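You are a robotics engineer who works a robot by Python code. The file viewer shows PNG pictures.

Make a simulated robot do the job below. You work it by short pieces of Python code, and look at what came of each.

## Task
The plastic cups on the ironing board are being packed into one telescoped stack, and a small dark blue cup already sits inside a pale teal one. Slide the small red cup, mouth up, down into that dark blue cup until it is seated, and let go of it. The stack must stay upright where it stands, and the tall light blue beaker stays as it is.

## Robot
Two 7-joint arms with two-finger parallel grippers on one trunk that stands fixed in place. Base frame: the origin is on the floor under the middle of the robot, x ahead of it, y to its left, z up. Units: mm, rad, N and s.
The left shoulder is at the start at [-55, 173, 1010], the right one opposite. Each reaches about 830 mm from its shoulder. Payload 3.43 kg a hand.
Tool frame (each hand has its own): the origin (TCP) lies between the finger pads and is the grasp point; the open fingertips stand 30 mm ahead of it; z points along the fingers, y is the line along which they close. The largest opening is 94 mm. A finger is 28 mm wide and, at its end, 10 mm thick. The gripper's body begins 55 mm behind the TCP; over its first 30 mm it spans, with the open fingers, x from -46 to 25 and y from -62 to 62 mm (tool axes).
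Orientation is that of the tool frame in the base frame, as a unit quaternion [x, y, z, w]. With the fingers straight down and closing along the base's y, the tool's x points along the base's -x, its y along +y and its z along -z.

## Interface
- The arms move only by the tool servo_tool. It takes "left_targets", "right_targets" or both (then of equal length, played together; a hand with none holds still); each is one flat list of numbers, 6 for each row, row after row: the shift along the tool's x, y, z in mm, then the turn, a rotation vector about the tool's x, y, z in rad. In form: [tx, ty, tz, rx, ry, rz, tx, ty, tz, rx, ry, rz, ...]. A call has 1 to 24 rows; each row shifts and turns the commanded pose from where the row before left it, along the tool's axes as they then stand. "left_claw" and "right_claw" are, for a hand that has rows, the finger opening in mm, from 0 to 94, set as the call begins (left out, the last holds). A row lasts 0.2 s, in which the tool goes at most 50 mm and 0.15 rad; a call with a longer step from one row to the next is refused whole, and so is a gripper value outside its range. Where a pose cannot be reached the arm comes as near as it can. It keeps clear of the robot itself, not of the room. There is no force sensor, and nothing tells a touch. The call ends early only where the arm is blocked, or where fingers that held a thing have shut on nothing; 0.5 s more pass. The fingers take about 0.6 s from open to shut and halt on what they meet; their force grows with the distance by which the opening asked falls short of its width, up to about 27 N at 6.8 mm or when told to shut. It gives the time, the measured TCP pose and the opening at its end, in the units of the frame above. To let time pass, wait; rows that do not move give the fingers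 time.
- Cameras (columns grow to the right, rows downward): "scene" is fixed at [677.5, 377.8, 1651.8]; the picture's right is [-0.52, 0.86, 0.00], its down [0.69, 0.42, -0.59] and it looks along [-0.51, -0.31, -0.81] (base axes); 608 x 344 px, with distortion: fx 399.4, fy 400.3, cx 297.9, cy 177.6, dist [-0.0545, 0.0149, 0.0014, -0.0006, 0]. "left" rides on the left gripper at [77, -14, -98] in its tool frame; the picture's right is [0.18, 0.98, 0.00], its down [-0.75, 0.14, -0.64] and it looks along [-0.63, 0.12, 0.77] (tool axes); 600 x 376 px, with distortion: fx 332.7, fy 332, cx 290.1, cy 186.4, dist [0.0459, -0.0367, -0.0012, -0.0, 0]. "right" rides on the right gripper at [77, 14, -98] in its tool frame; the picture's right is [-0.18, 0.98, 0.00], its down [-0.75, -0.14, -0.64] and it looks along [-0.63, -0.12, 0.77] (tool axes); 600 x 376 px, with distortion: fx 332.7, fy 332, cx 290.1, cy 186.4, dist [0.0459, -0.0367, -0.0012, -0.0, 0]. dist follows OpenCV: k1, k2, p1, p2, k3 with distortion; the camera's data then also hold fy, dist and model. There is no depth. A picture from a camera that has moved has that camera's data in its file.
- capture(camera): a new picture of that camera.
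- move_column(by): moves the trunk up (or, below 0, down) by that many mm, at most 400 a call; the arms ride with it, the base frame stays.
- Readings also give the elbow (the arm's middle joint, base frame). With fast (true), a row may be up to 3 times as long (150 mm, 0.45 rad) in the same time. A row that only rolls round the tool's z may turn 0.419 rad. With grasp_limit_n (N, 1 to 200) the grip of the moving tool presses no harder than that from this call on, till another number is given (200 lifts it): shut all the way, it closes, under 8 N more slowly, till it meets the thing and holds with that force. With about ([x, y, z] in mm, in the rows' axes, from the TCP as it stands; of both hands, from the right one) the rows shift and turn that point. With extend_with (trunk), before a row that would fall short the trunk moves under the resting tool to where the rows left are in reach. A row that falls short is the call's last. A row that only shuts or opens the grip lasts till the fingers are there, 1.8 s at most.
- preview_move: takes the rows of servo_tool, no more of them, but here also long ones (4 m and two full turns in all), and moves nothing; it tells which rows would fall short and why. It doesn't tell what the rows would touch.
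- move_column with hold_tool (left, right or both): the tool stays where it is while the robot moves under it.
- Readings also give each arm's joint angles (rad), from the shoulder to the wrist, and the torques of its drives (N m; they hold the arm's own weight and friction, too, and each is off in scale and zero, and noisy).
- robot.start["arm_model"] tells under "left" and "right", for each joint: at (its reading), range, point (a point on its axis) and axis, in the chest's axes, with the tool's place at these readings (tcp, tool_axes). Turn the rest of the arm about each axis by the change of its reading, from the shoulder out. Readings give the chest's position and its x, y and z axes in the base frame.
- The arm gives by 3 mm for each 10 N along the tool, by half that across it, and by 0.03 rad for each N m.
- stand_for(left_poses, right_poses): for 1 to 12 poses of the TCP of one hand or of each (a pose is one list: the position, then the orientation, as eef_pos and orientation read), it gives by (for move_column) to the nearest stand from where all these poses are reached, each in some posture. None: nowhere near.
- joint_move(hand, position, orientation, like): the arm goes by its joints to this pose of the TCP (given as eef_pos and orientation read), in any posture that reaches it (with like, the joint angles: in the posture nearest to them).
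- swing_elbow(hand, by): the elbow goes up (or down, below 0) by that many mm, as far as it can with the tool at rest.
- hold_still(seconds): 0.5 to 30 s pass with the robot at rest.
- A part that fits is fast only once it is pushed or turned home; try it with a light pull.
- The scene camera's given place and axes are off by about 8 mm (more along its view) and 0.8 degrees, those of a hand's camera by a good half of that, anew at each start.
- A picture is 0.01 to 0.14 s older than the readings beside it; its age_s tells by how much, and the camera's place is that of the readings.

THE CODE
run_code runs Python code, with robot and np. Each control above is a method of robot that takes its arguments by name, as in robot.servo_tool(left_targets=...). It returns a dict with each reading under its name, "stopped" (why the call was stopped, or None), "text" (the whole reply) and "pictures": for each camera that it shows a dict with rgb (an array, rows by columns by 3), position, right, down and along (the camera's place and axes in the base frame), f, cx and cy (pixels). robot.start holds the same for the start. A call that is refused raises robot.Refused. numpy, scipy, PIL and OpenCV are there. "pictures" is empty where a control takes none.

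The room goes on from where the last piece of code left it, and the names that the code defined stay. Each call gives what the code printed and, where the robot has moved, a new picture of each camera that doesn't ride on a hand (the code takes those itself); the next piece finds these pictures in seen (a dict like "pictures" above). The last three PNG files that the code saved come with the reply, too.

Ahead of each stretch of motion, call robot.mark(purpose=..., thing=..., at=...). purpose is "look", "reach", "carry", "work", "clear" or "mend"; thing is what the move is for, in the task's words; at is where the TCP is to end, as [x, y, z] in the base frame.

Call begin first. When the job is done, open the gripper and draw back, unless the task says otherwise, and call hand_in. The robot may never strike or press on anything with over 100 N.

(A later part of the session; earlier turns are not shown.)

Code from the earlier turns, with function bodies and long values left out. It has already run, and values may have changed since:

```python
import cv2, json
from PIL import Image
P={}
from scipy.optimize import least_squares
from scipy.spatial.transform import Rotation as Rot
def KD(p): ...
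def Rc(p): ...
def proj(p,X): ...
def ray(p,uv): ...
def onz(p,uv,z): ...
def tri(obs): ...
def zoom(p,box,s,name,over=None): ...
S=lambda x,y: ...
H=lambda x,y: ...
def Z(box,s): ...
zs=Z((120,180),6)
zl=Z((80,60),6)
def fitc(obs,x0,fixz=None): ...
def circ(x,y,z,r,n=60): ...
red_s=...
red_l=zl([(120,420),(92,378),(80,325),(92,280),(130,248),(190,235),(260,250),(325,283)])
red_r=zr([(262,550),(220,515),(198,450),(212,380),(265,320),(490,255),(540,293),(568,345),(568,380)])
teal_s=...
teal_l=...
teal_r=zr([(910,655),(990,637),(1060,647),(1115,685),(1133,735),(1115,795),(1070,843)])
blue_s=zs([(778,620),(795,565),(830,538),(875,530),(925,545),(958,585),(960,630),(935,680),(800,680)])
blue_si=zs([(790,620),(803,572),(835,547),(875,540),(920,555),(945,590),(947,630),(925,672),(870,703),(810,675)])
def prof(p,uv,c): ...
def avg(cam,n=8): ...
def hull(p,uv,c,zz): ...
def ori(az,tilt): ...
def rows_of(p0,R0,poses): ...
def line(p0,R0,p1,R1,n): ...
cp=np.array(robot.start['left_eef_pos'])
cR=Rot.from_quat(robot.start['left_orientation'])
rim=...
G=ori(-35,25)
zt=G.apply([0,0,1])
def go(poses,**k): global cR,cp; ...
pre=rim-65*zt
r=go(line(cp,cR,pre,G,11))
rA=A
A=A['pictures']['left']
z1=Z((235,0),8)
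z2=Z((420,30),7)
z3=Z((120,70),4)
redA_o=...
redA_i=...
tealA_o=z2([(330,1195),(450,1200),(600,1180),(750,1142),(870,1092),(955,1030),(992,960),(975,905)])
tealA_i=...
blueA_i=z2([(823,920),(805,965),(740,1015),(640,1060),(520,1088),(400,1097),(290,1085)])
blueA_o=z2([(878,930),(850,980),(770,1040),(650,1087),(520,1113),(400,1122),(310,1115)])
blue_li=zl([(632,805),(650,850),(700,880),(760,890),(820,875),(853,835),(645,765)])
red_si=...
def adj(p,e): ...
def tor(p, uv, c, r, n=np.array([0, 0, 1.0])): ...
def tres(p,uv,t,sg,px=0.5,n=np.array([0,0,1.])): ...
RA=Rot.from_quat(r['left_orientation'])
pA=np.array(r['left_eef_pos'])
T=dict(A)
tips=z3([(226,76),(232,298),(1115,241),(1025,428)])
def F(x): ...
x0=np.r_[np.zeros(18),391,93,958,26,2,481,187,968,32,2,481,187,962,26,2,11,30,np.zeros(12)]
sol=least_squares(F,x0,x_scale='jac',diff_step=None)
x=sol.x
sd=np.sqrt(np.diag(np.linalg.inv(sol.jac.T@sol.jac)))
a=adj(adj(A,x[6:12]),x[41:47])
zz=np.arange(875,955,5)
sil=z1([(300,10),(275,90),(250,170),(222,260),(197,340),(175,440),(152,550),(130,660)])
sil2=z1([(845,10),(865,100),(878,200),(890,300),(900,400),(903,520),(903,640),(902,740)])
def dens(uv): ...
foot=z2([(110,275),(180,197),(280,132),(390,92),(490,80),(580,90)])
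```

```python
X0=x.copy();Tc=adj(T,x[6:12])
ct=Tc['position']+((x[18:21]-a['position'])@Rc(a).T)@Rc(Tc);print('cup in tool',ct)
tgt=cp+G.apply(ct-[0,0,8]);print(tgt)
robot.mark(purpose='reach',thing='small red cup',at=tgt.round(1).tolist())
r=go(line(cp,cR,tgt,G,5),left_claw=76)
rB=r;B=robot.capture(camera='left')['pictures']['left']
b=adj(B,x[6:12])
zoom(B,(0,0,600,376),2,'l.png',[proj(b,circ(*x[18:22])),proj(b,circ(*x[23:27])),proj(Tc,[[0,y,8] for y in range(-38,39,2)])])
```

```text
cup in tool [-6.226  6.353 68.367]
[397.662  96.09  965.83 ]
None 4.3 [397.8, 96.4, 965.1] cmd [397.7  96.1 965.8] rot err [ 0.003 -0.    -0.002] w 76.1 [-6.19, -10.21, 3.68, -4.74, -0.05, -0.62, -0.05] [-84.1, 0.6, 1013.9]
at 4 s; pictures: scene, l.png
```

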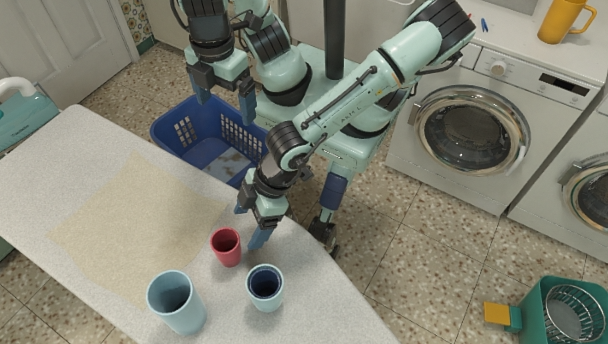

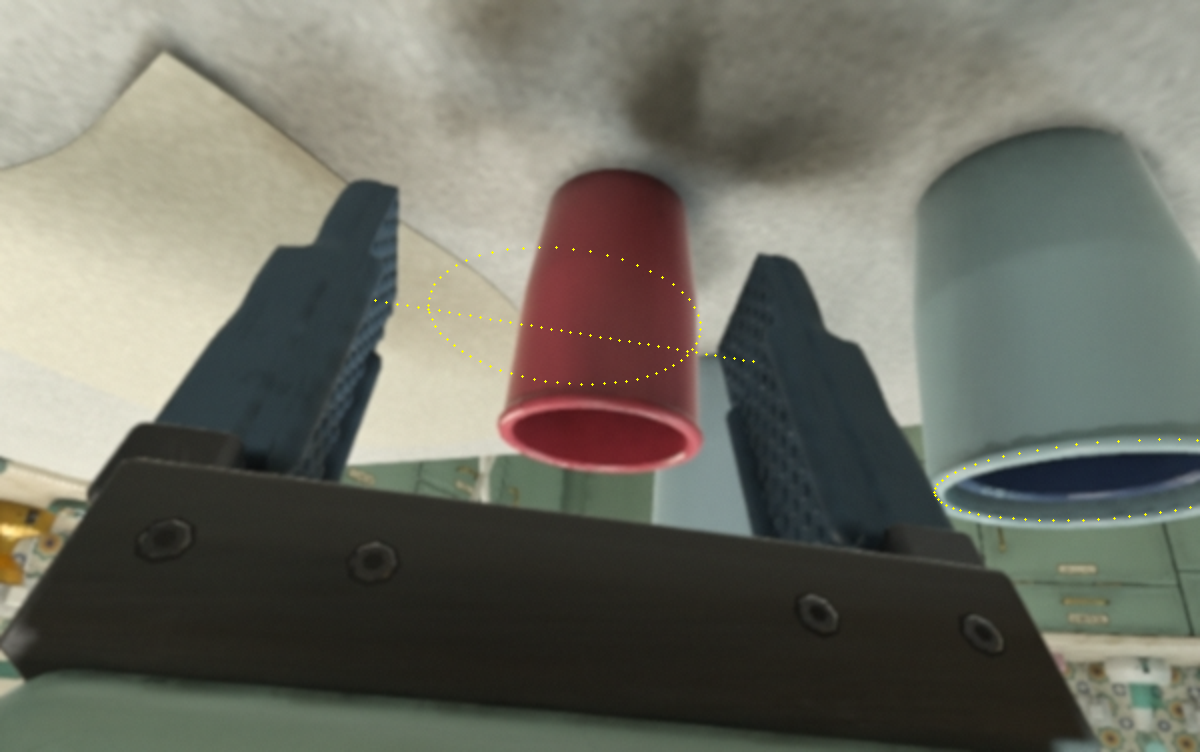

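```python
B2=robot.capture(camera='left')['pictures']['left'];S2=robot.capture(camera='scene')['pictures']['scene']
print(np.abs(cv2.GaussianBlur(B2['rgb'].astype(float)-B['rgb'],(0,0),1.5)).max(),B['position'],B2['position'])
zoom(B2,(235,75,365,245),7,'a1.png')
zoom(S2,(120,180,340,344),6,'s.png')
zoom(B2,(450,55,600,275),6,'a2.png')
```

```text
5.99092450674201 [ 299.1  146.8 1020.4] [ 299.1  146.8 1020.4]
at 4 s; pictures: a1.png, s.png, a2.png
```

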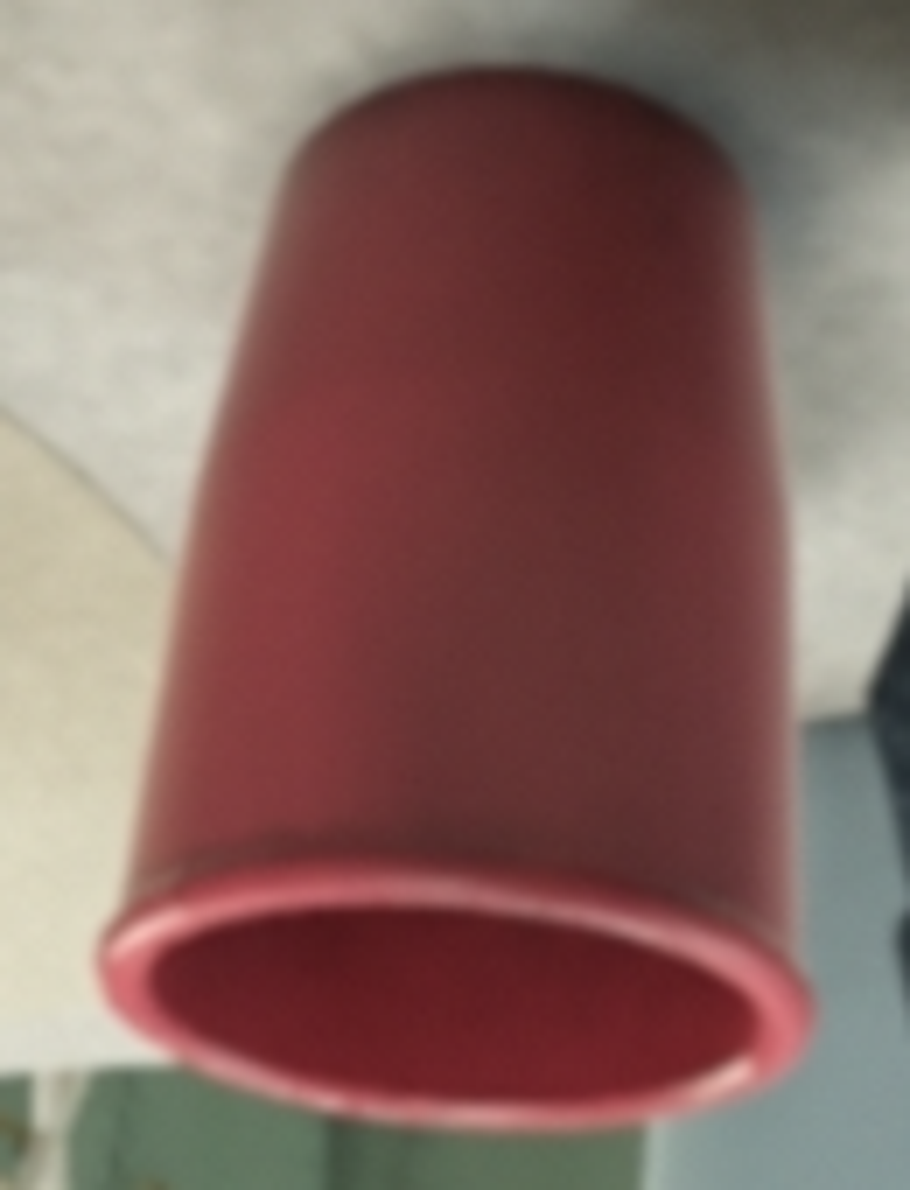

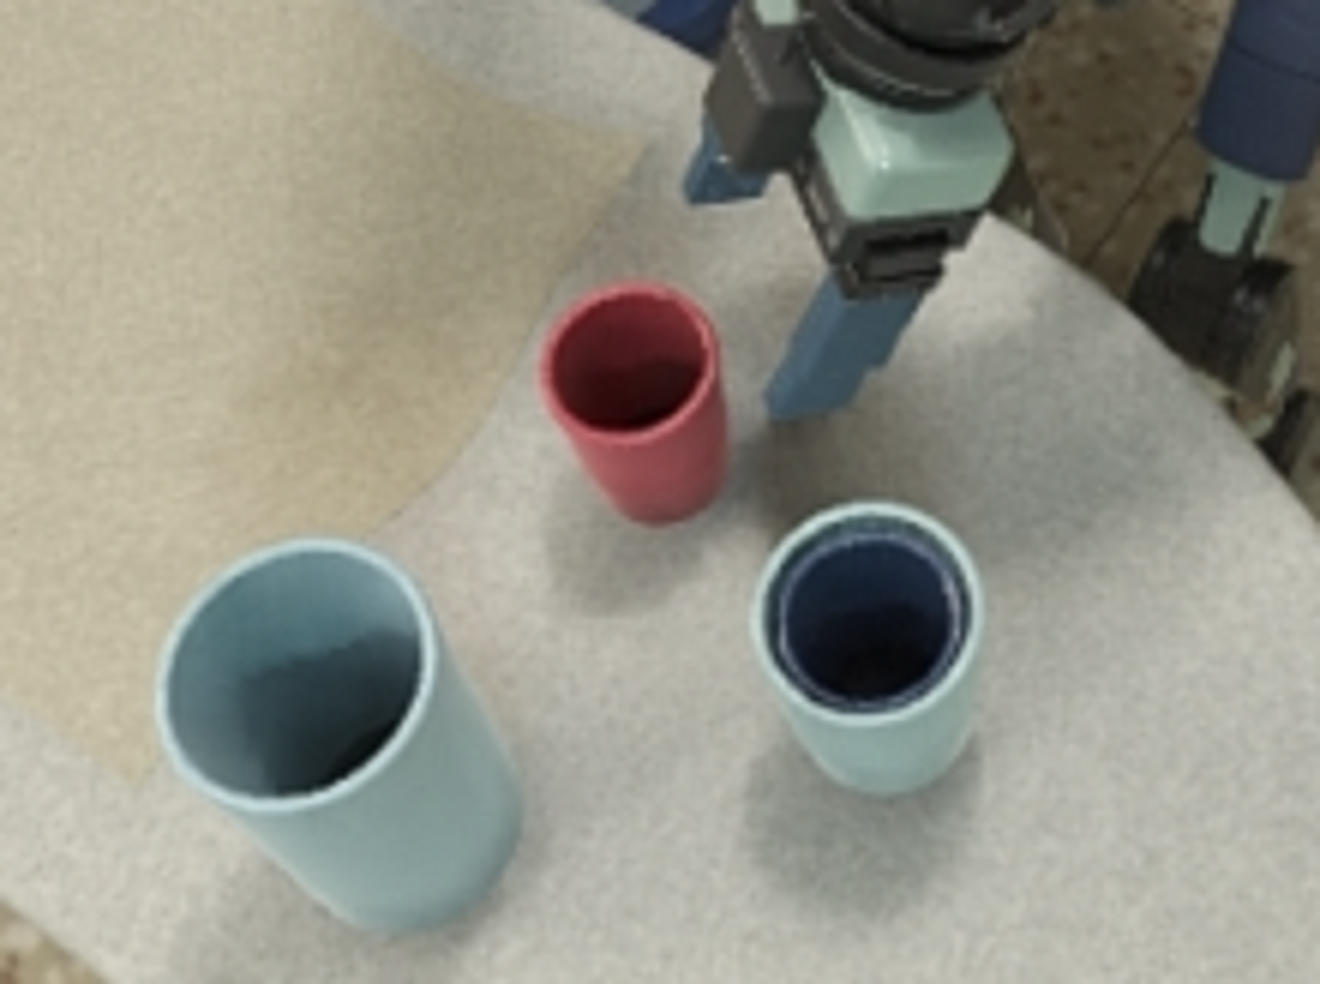

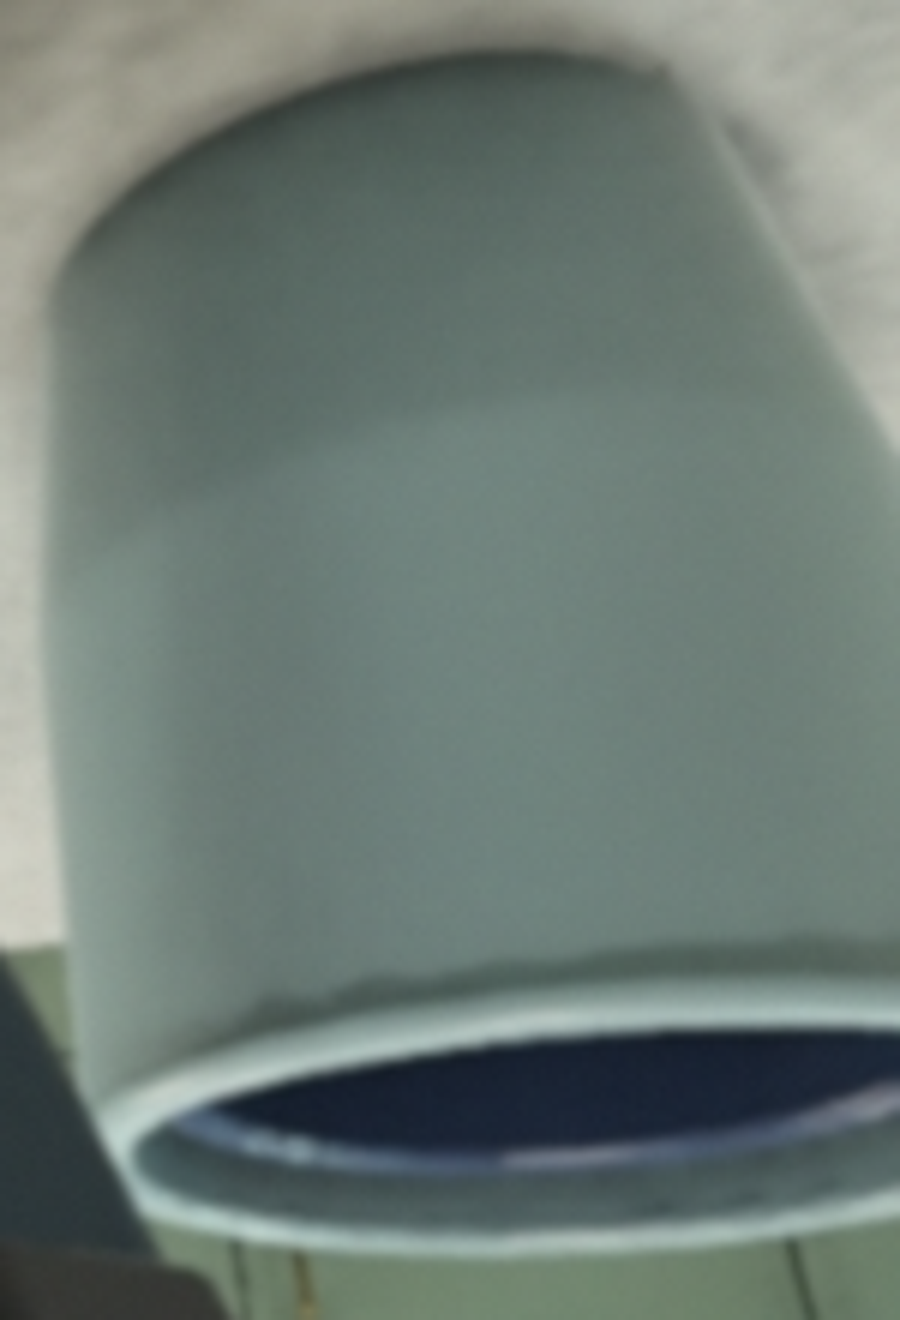

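```python
z1=Z((235,75),7);z2=Z((450,55),6)
redB_o=z1([(98,965),(115,1012),(175,1060),(270,1098),(390,1124),(520,1135),(650,1124),(750,1098),(805,1055),(816,1015)])
redB_i=z1([(152,975),(185,940),(270,913),(380,903),(500,909),(620,931),(715,972),(757,1022),(715,1068),(620,1094),(500,1101),(380,1090),(270,1062),(190,1022)])
redS2=zs([(541,372),(556,325),(595,291),(640,281),(685,295),(713,328),(719,365),(700,408),(660,437),(620,444),(577,431),(550,403)])
tealB_i=z2([(133,1160),(175,1118),(300,1077),(450,1047),(620,1030),(800,1025),(180,1197),(320,1225),(500,1232),(700,1218),(860,1193)])
blueB_i=z2([(205,1107),(270,1133),(380,1152),(500,1153),(650,1140),(800,1110)])
footB=z1([(310,140),(360,100),(430,73),(510,64),(590,77),(670,110),(725,155)])
footS=zs([(660,526),(690,517),(630,518)])
def F2(x):
    o=[F(x[:47])];b=adj(adj(B,x[6:12]),x[47:53]);s=adj(P['scene'],x[:6])
    tr=np.r_[x[53:55],x[20:23]];tf=np.r_[x[53:55],x[55],x[56],0]
    o+=[tres(b,redB_o,tr,1),tres(b,redB_i,tr,-1),tres(s,redS2,tr,1),tres(b,tealB_i,x[23:28],-1),tres(b,blueB_i,x[28:33],-1),tres(b,footB,tf,1),tres(s,footS,tf,1),x[47:50]/.7,x[50:53]/.002]
    return np.concatenate(o)
sol=least_squares(F2,np.r_[X0,np.zeros(6),455,67,880,21],x_scale='jac');x=X1=sol.x
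print(np.sqrt(np.mean(sol.fun**2)));print(x[:18].reshape(3,6));print(x[18:33].reshape(3,5));print(x[33:])
b=adj(adj(B,x[6:12]),x[47:53]);Tc=adj(T,x[6:12])
sil=z1([(285,180),(255,290),(225,400),(200,495),(178,610),(155,740),(127,885)]);sil2=z1([(750,200),(765,310),(778,420),(791,520),(797,640),(802,780),(804,920)])
print(zz);print(hull(b,dens(sil),x[53:55],zz));print(hull(b,dens(sil2),x[53:55],zz))
rim=np.r_[x[53:55],x[20]]
ct=Tc['position']+((rim-b['position'])@Rc(b).T)@Rc(Tc);print('cup in tool',ct)
tgt=cp+G.apply(ct-[0,0,8]);print(tgt)
```

```text
0.7965550897143931
[[-2.703  3.548  6.659 -0.012 -0.006 -0.005]
 [ 2.331  1.533 -1.577  0.    -0.001 -0.012]
 [ 0.351  0.994  2.7   -0.005  0.004 -0.001]]
[[399.891  92.108 957.677  26.515   1.872]
 [489.385 187.734 967.971  32.26    1.56 ]
 [489.182 187.429 962.593  25.798   1.504]]
[ 13.38   29.128  -0.248   0.938  -0.155  -0.004  -0.001   0.     -0.042  -0.685  -0.294   0.002   0.001   0.     -0.104  -0.16   -0.181   0.003
  -0.001  -0.002 458.199  73.672 879.403  22.101]
[875 880 885 890 895 900 905 910 915 920 925 930 935 940 945 950]
[22.5 22.5 23.  23.6 24.1 24.6 25.1 25.6 26.  26.2 26.4 26.5 26.6 26.8 27.  27.2]
[21.6 22.  22.7 23.3 23.9 24.5 25.1 25.7 26.1 26.4 26.7 26.9 27.2 27.3 27.4 27.6]
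cup in tool [-52.799  17.536  32.229]
[455.307  77.135 966.185]
at 4 s; pictures: none, as the robot has not moved
```

```python
d=tgt-cp;yt=G.apply([0,1,0]);lat=(d@yt)*yt;fw=d-lat
ps=[(cp+lat*a_+fw*b_,G) for a_,b_ in [(.25,.04),(.65,.18),(.93,.42),(1,.7),(1,.91),(1,1)]]
robot.mark(purpose='reach',thing='small red cup',at=tgt.round(1).tolist())
r=go(ps)
C=robot.capture(camera='left')['pictures']['left']
c=adj(C,x[6:12])
zoom(C,(0,0,600,376),2,'l.png',[proj(c,circ(*rim,x[21])),proj(c,circ(*x[53:57])),proj(Tc,[[0,y,8] for y in range(-38,39,2)])])
```

```text
None 6.0 [454.7, 77.5, 965.3] cmd [455.3  77.1 966.2] rot err [ 0.003  0.002 -0.003] w 76.1 [-7.0, -12.27, 3.9, -5.6, -0.03, -0.45, -0.05] [-84.1, 0.6, 1013.9]
at 6 s; pictures: scene, l.png
```

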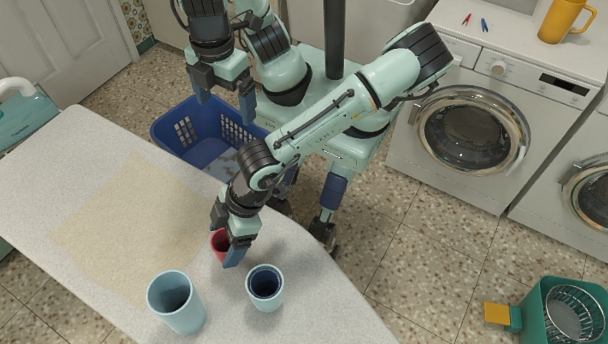

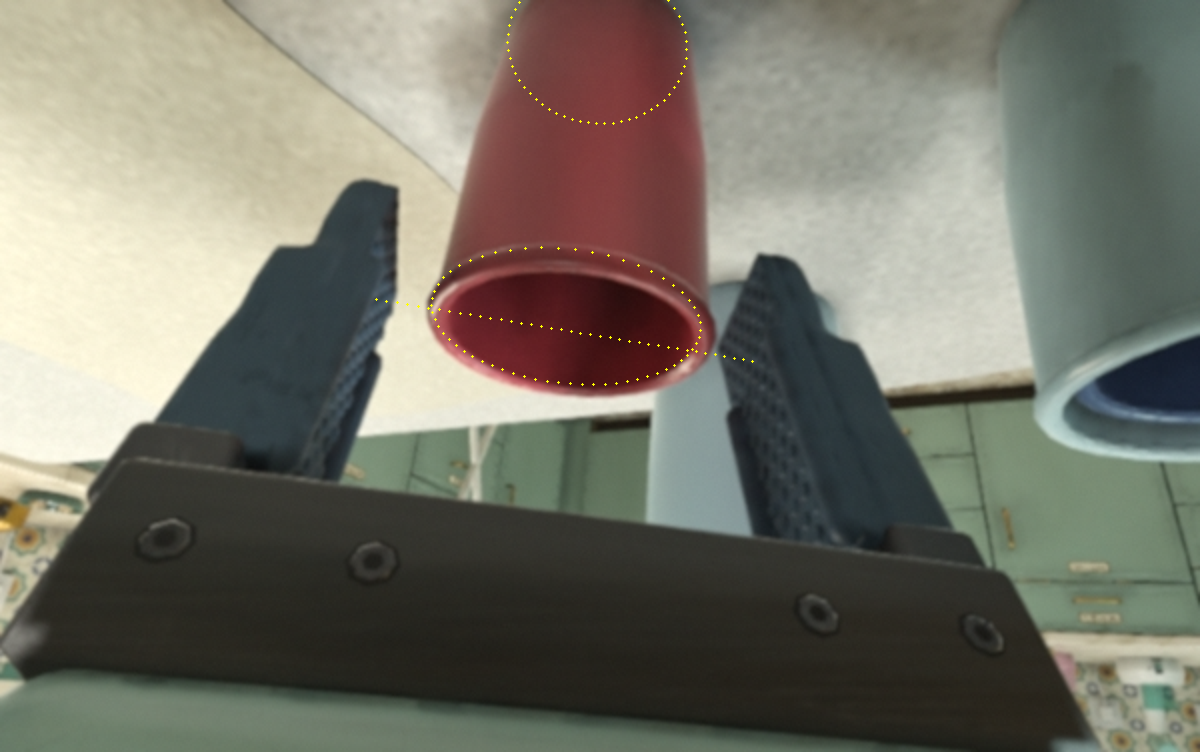

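```python
r=go([(cp,G)],left_claw=0,grasp_limit_n=12)
D=robot.capture(camera='left')['pictures']['left']
c=adj(D,x[6:12])
zoom(D,(0,0,600,376),2,'l.png',[proj(c,circ(*rim,x[21])),proj(c,circ(*x[53:57]))])
zoom(D,(195,0,385,215),5,'a1.png')
```

```text
None 7.5 [455.5, 75.6, 964.8] cmd [455.3  77.1 966.2] rot err [ 0.003  0.002 -0.003] w 54.9 [-6.52, -12.61, 4.56, -5.23, 0.05, -0.53, -0.1] [-84.1, 0.6, 1013.9]
at 8 s; pictures: scene, l.png, a1.png
```

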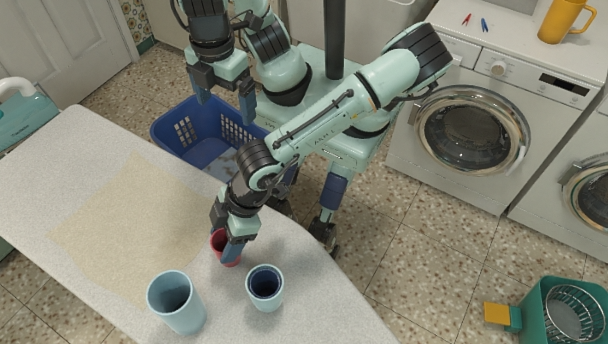

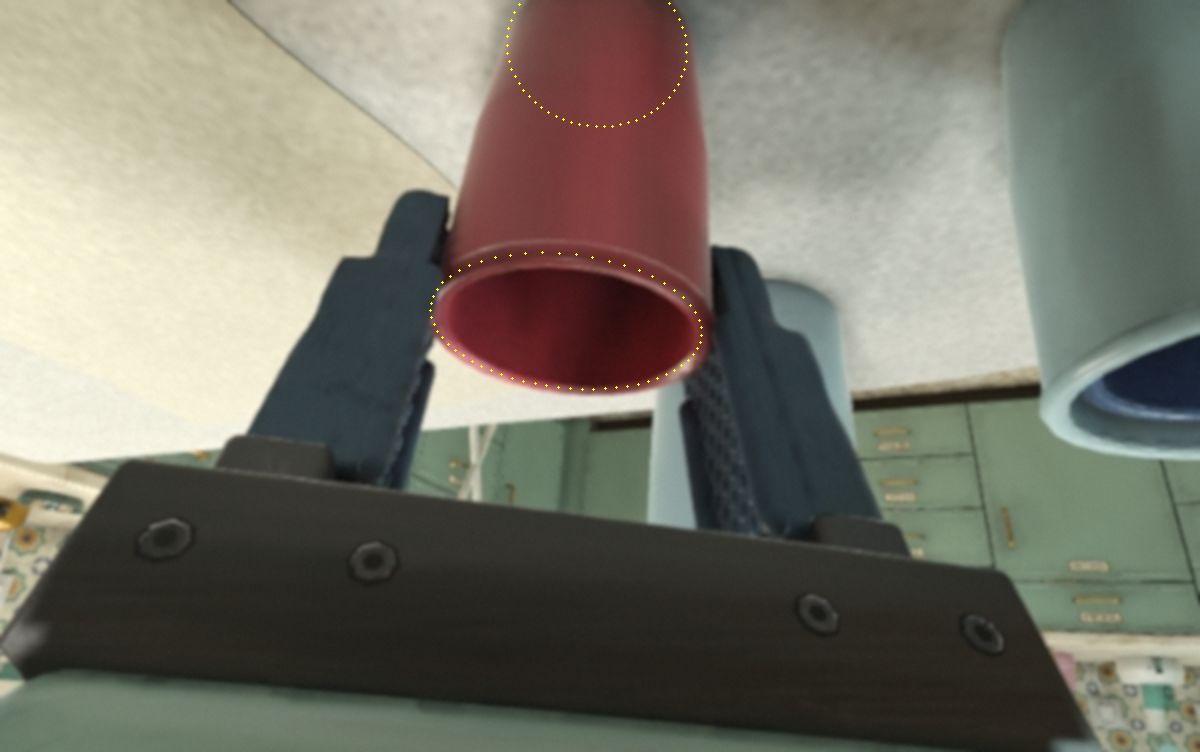

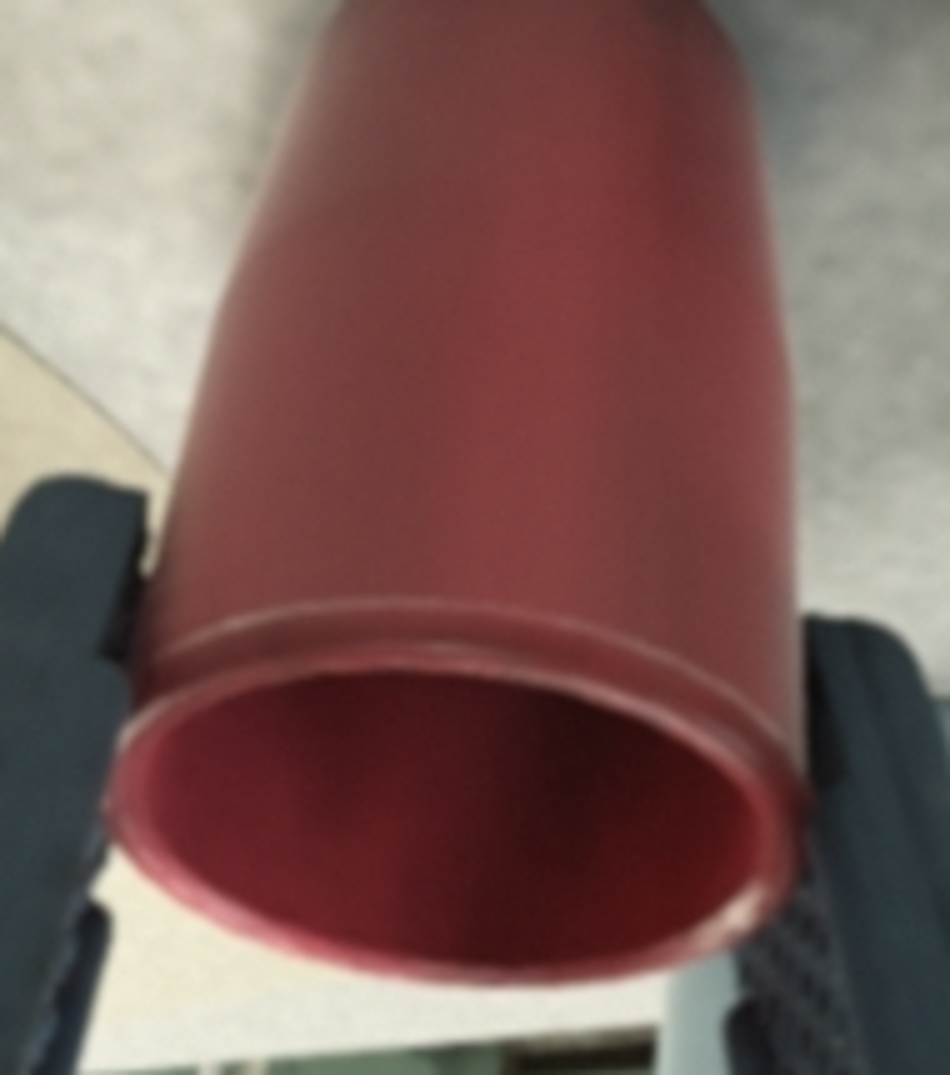

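```python
dl=np.r_[x[28:30]-x[53:55],0]-0.5*yt
p_grasp=cp.copy()
way=[(0,5),(0,20),(.02,44),(.07,70),(.17,93),(.34,108),(.55,114),(.76,113),(.91,109),(.98,104),(1,101)]
ps=[(cp+dl*a_+[0,0,h],G) for a_,h in way]
print(robot.preview_move(left_targets=rows_of(cp,cR,ps))['text'])
robot.mark(purpose='carry',thing='small red cup',at=ps[-1][0].round(1).tolist())
r=go(ps)
E=robot.capture(camera='left')['pictures']['left'];SE=robot.capture(camera='scene')['pictures']['scene'];RE=robot.capture(camera='right')['pictures']['right']
e=adj(E,x[6:12])
zoom(E,(0,0,600,376),2,'l.png',[proj(e,circ(*x[23:27])),proj(e,circ(*x[28:32]))])
zoom(SE,(220,220,320,330),10,'s.png')
zoom(RE,(430,130,600,290),6,'r.png')
```

```text
every row is in reach
None 10.2 [485.1, 188.8, 1065.5] cmd [ 486.   190.5 1067.2] rot err [ 0.003  0.002 -0.003] w 54.9 [-5.8, -13.21, 4.38, -5.5, 0.1, -0.6, -0.11] [-84.1, 0.6, 1014.0]
at 10 s; pictures: scene, l.png, s.png, r.png
```

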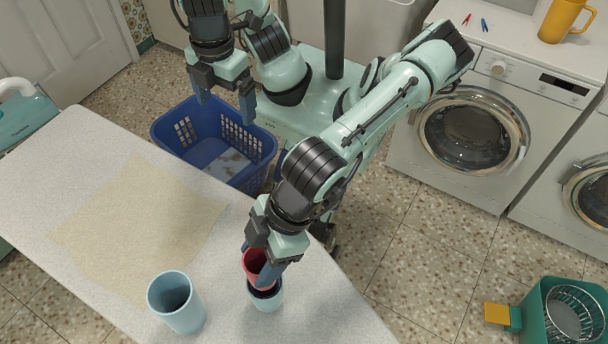

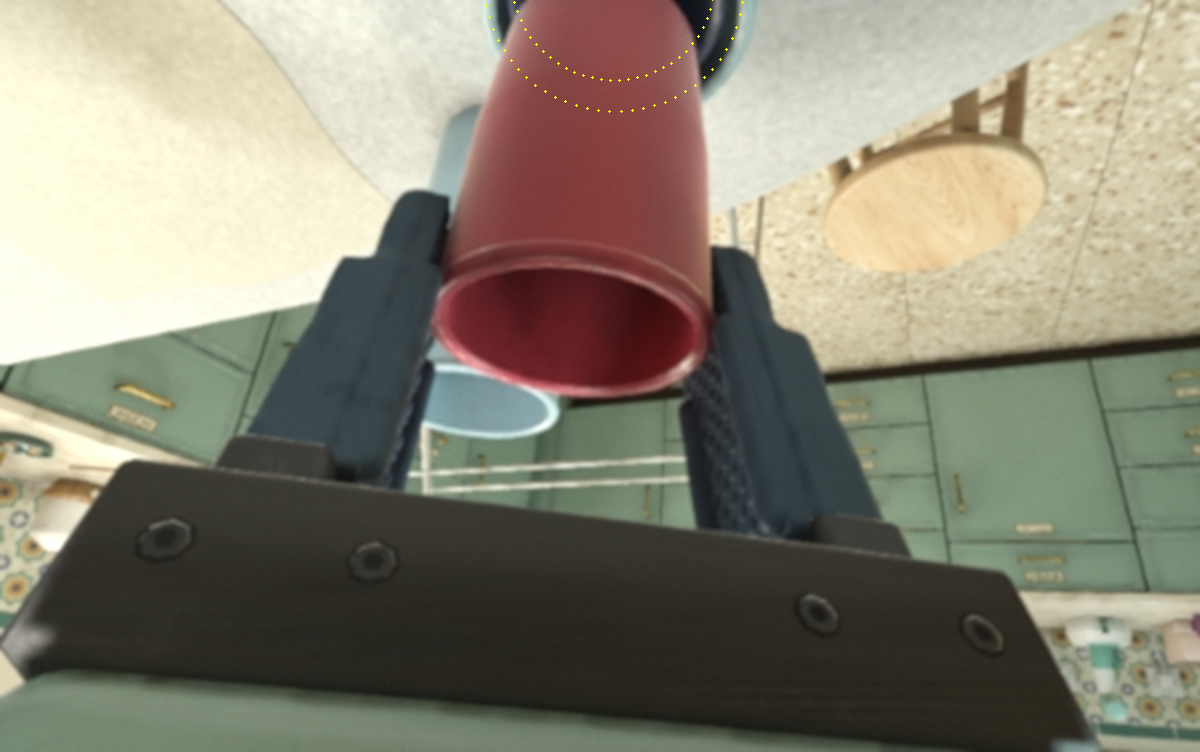

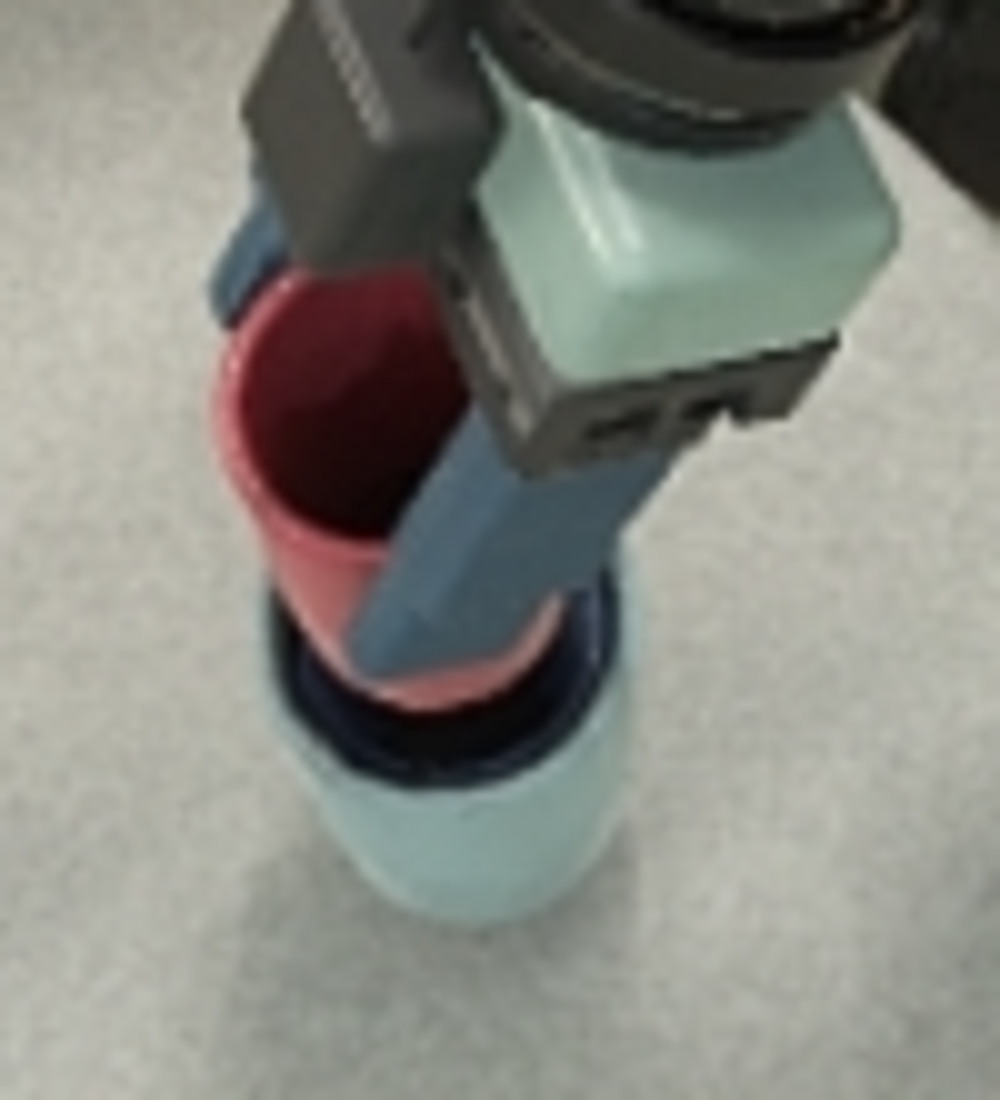

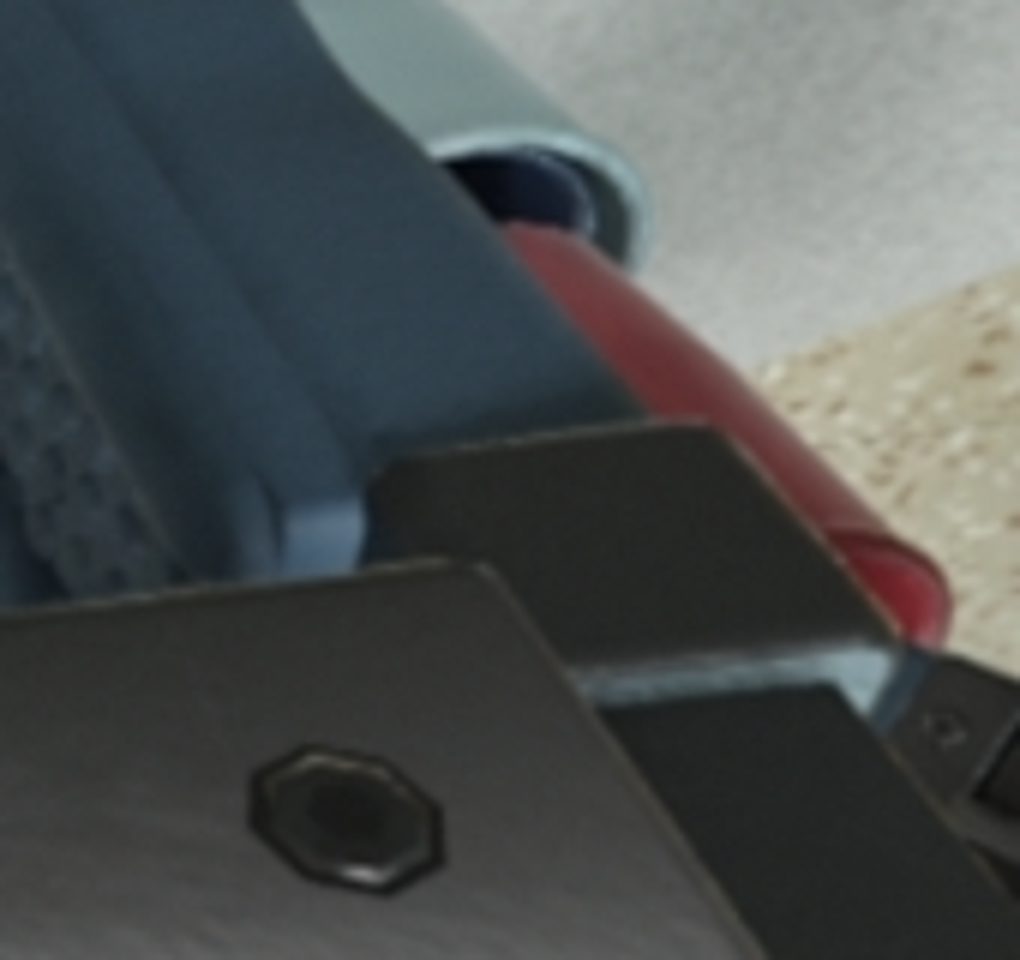

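```python
zoom(E,(205,0,390,210),6,'a1.png')
zoom(E,(235,0,385,70),9,'a2.png')
s=adj(SE,x[:6]);rc=rim+(np.array(r['left_eef_pos'])-[455.1,76.5,965])
zoom(SE,(230,235,300,305),14,'s.png',[proj(s,circ(*rc,28.4)),proj(s,circ(*(rc-[0,0,78.3]),22.1)),proj(s,circ(*x[23:26],33.8))])
```

```text
at 10 s; pictures: a1.png, a2.png, s.png
```

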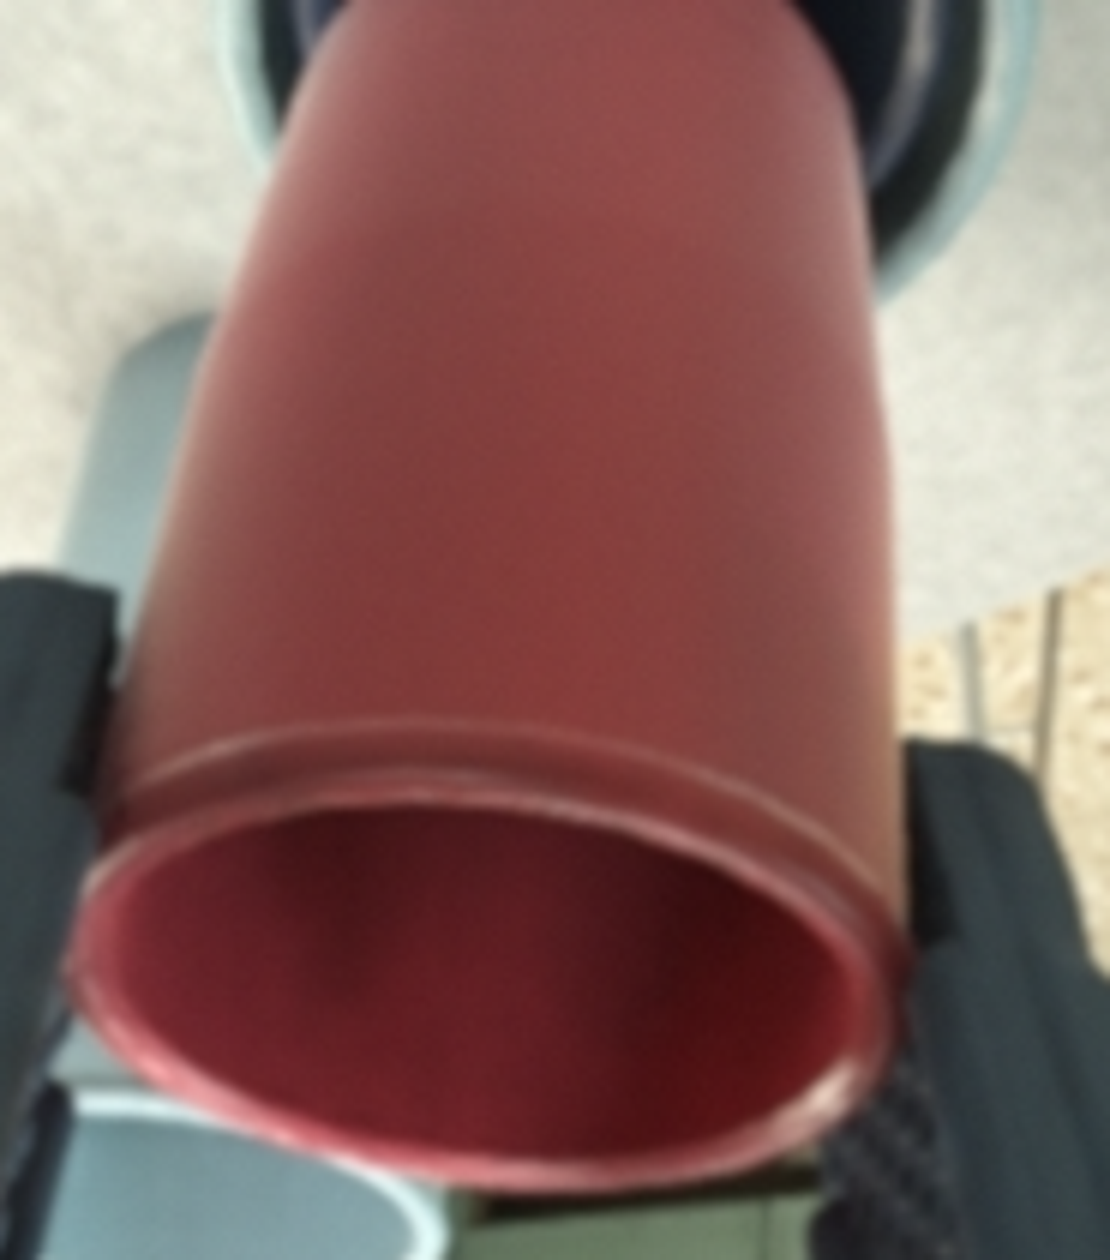

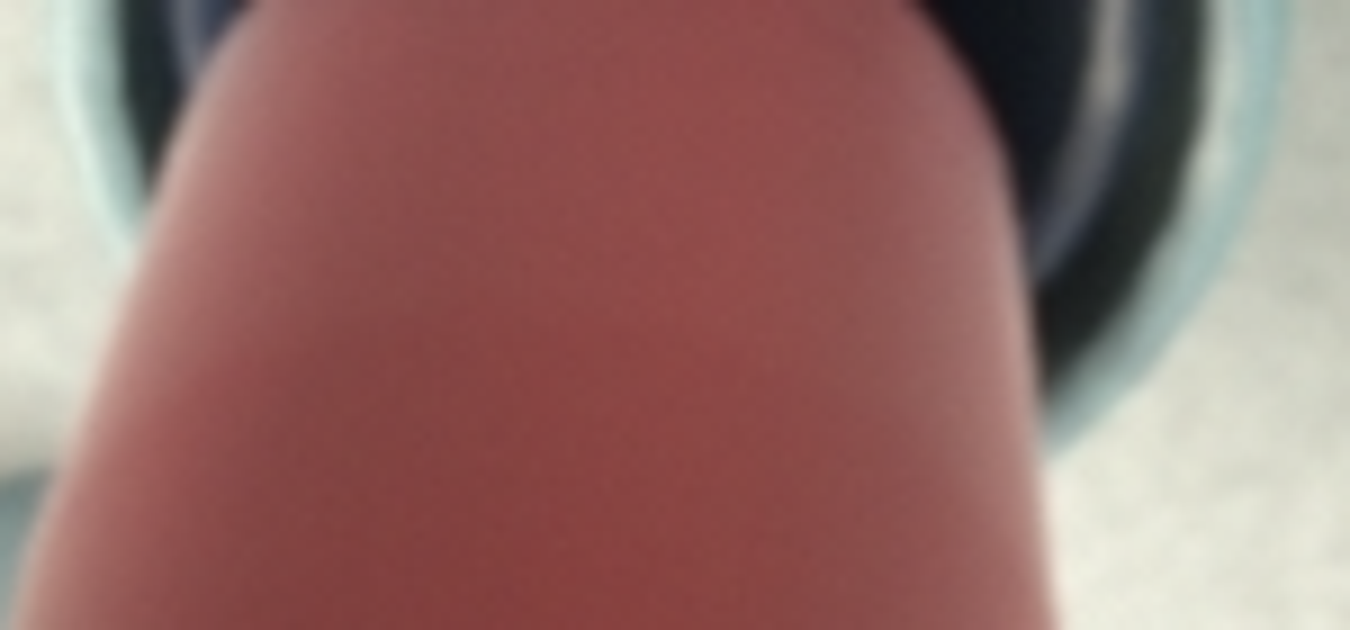

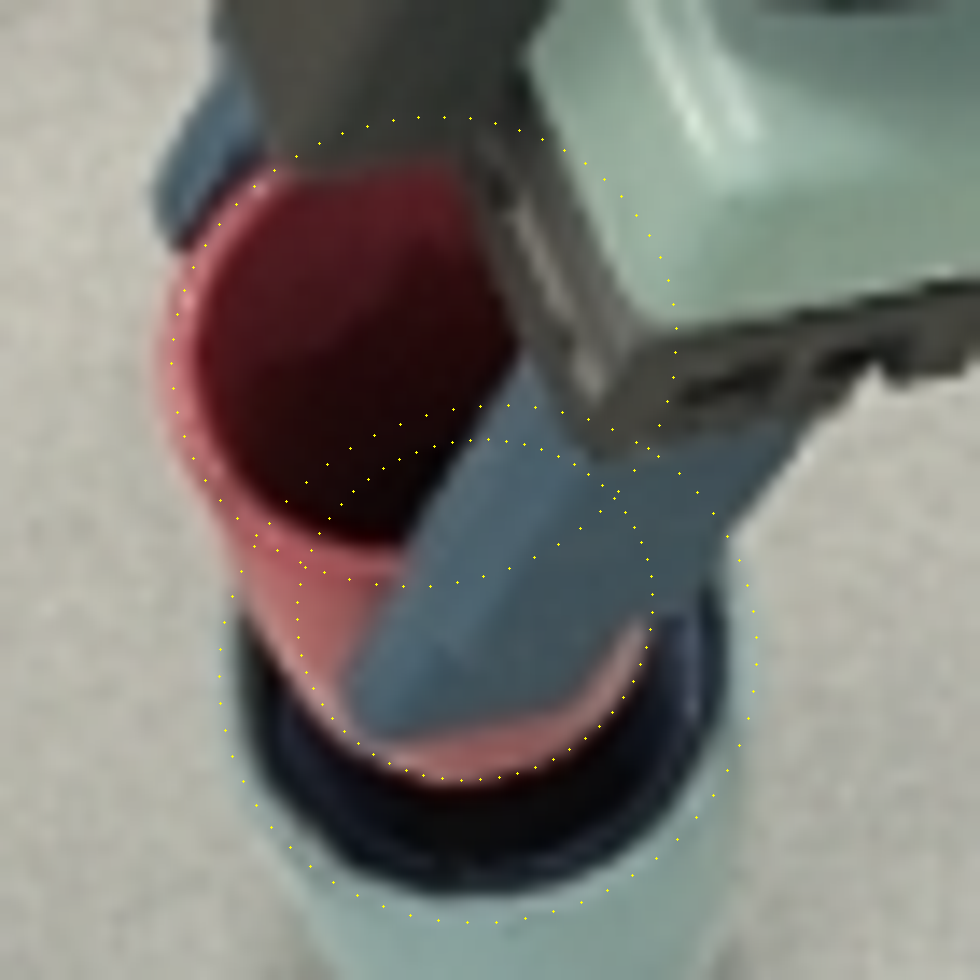

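```python
z1=Z((205,0),6);z2=Z((235,0),9);z3=Z((230,235),14);z4=Z((430,130),6)
redE_i=z1([(122,935),(160,875),(260,825),(400,803),(540,813),(680,853),(790,920),(848,1000),(815,1080),(720,1137),(580,1160),(420,1148),(280,1100),(170,1025)])
footE=z2([(255,5),(212,60),(920,5),(965,65),(995,125)])
tealE_i=z2([(113,10),(120,90),(143,190),(1212,10),(1205,110),(1175,220),(1125,310),(1060,390)])
tealE_o=z2([(50,10),(58,110),(100,220),(1295,10),(1282,130),(1240,250),(1160,365),(1070,445)])
blueE_i=z2([(1090,10),(1085,90),(1060,180)]);blueE_o=z2([(163,10),(175,70),(1155,10),(1140,120),(1095,220)])
redSE_i=z3([(195,360),(210,275),(255,208),(212,440),(270,510),(350,545)])
footSE=z3([(345,740),(400,776),(460,787),(530,770),(595,722),(640,660)])
footRE=z4([(515,222),(560,228),(595,245)])
def F3(y):
    e=adj(adj(E,x[6:12]),y[:6]);n=np.array([y[9],y[10],1.]);n/=np.linalg.norm(n)
    tr=np.r_[y[6:9],x[21:23]];tf=np.r_[y[6:9]-78.3*n,x[56],0];rr=adj(P['right'],x[12:18])
    return np.concatenate([tres(e,redE_i,tr,-1,n=n),tres(e,footE,tf,1,n=n),tres(e,tealE_i,x[23:28],-1),tres(e,tealE_o,x[23:28],1),tres(e,blueE_i,x[28:33],-1),tres(e,blueE_o,x[28:33],1),
      tres(s,redSE_i,tr,-1,n=n),tres(s,footSE,tf,1,n=n),tres(rr,footRE,tf,1,n=n),y[:3]/1.2,y[3:6]/.003])
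so=least_squares(F3,np.r_[np.zeros(6),rc,0,0],x_scale='jac');y=so.x
print(so.fun.round(1));print(y)
n=np.array([y[9],y[10],1.]);ft=y[6:9]-78.3*n;print('foot',ft,'blue',x[28:31],'delta',x[28:31]-ft)
```

```text
[-4.  -1.9  0.5  2.   2.   0.8 -2.  -4.  -2.7  1.8  3.2  3.  -0.4 -4.1  1.3  2.8  0.2  0.3  0.7 -0.4 -0.8 -0.3 -1.3 -1.9 -1.6 -1.6 -0.7  0.7  1.
 -0.7  2.6  2.3  1.8  0.2 -1.5 -0.5  0.3  1.9  3.   2.2  1.2  1.9  1.6 -0.3  0.6  1.2 -0.3 -0.4 -0.5  0.2  0.7  0.8  0.2 -0.4  0.3  0.4  0.7  1.8
 -0.8 -3.7  1.5  0.7 -0.2  0.4]
[  -0.944   -4.497    1.747    0.002   -0.       0.001  488.873  184.753 1057.689    0.006   -0.01 ]
foot [488.415 185.504 979.389] blue [489.182 187.429 962.593] delta [  0.768   1.925 -16.795]
at 10 s; pictures: none, as the robot has not moved
```

```python
e=adj(E,x[6:12])
for nm,cam,uv,z in [('teal i',e,tealE_i,968),('teal o',e,tealE_o,968),('blue o',e,blueE_o,962.6),('foot',e,footE,980),('rim',e,redE_i,1058.2),('S teal',s,teal_s,968),('S blue',s,blue_s,962.6),('S foot',s,footSE,980),('S rim',s,redSE_i,1058.2)]:
    f_,rs=fitc([(cam,uv)],[489,187,z,25],z);print(nm,f_[[0,1,3]],rs,'lat',round((f_[:2]-x[28:30])@yt[:2],1),'fwd',round((f_[:2]-x[28:30])@[.819,-.574],1))
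Image.fromarray(np.hstack([q['rgb'][0:210,205:365] for q in (C,D,E)])).resize((1440,630),Image.BICUBIC).save('a1.png')
```

```text
teal i [493.7 186.9  31.3] 0.07 lat 2.2 fwd 4.0
teal o [493.  187.6  35.4] 0.14 lat 2.3 fwd 3.0
blue o [493.9 186.4  28.8] 0.09 lat 1.9 fwd 4.5
foot [493.8 183.9  23.9] 0.07 lat -0.2 fwd 5.8
rim [496.8 182.3  24.9] 0.44 lat 0.2 fwd 9.2
S teal [489.3 188.   34.2] 0.14 lat 0.5 fwd -0.2
S blue [489.  187.3  27.4] 0.34 lat -0.2 fwd -0.1
S foot [489.  185.6  22.1] 0.31 lat -1.6 fwd 0.9
S rim [487.9 184.9  25.2] 0.12 lat -2.8 fwd 0.4
at 10 s; pictures: a1.png
```

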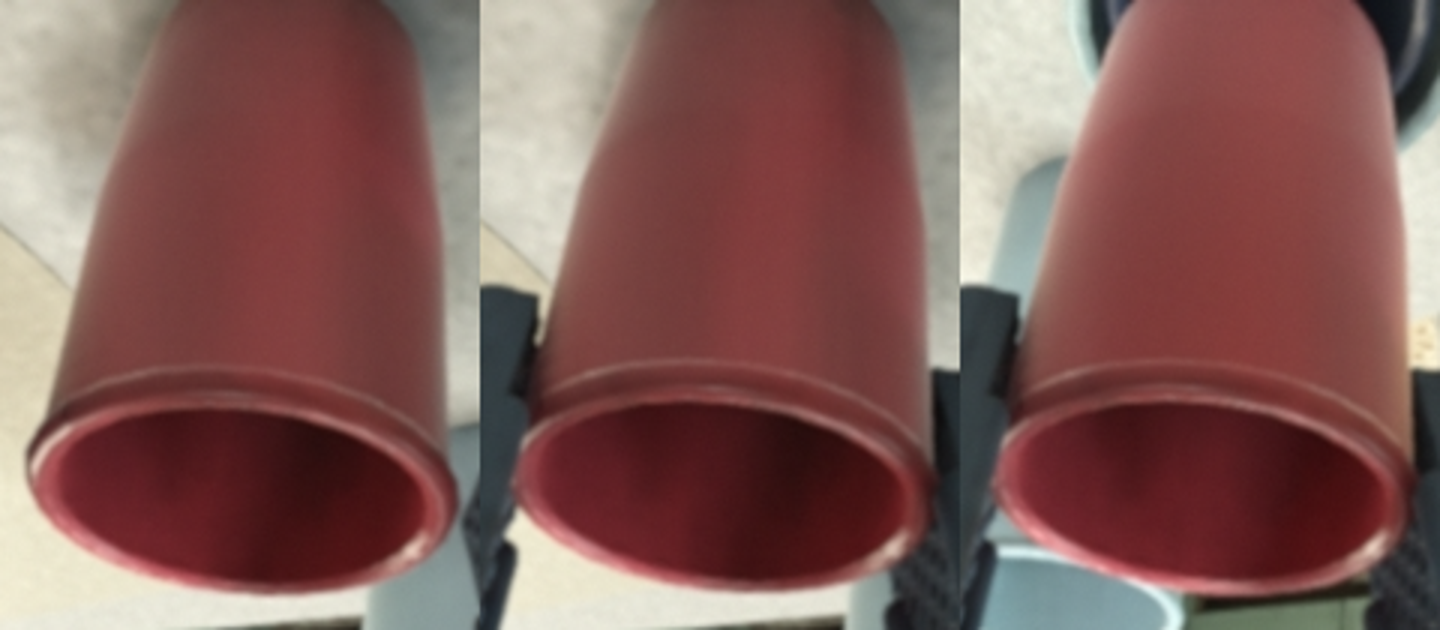

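```python
fwv=np.array([.819,-.574,0]);sh=2.2*yt-0.8*fwv;p_hov=cp.copy();rE=r
ps=[(cp+sh*a_-[0,0,h],G) for a_,h in [(.5,3),(1,8),(1,14),(1,20),(1,25),(1,28)]]
robot.mark(purpose='carry',thing='small red cup',at=ps[-1][0].round(1).tolist())
r=go(ps)
def look():
    global L_,S_,R_
    L_,S_,R_=[robot.capture(camera=c_)['pictures'][c_] for c_ in ('left','scene','right')]
    zoom(L_,(205,0,405,210),5,'a1.png');zoom(S_,(230,240,300,318),12,'s.png',[proj(s,circ(*x[23:26],33.8))]);zoom(R_,(460,105,590,235),7,'r.png')
    return L_,S_,R_
K1=look()
```

```text
None 11.8 [486.3, 192.3, 1038.8] cmd [ 486.6  192.7 1039.2] rot err [ 0.003  0.002 -0.003] w 54.9 [-5.97, -13.33, 4.16, -5.53, 0.14, -0.59, -0.1] [-84.1, 0.6, 1014.0]
at 12 s; pictures: scene, a1.png, s.png, r.png
```

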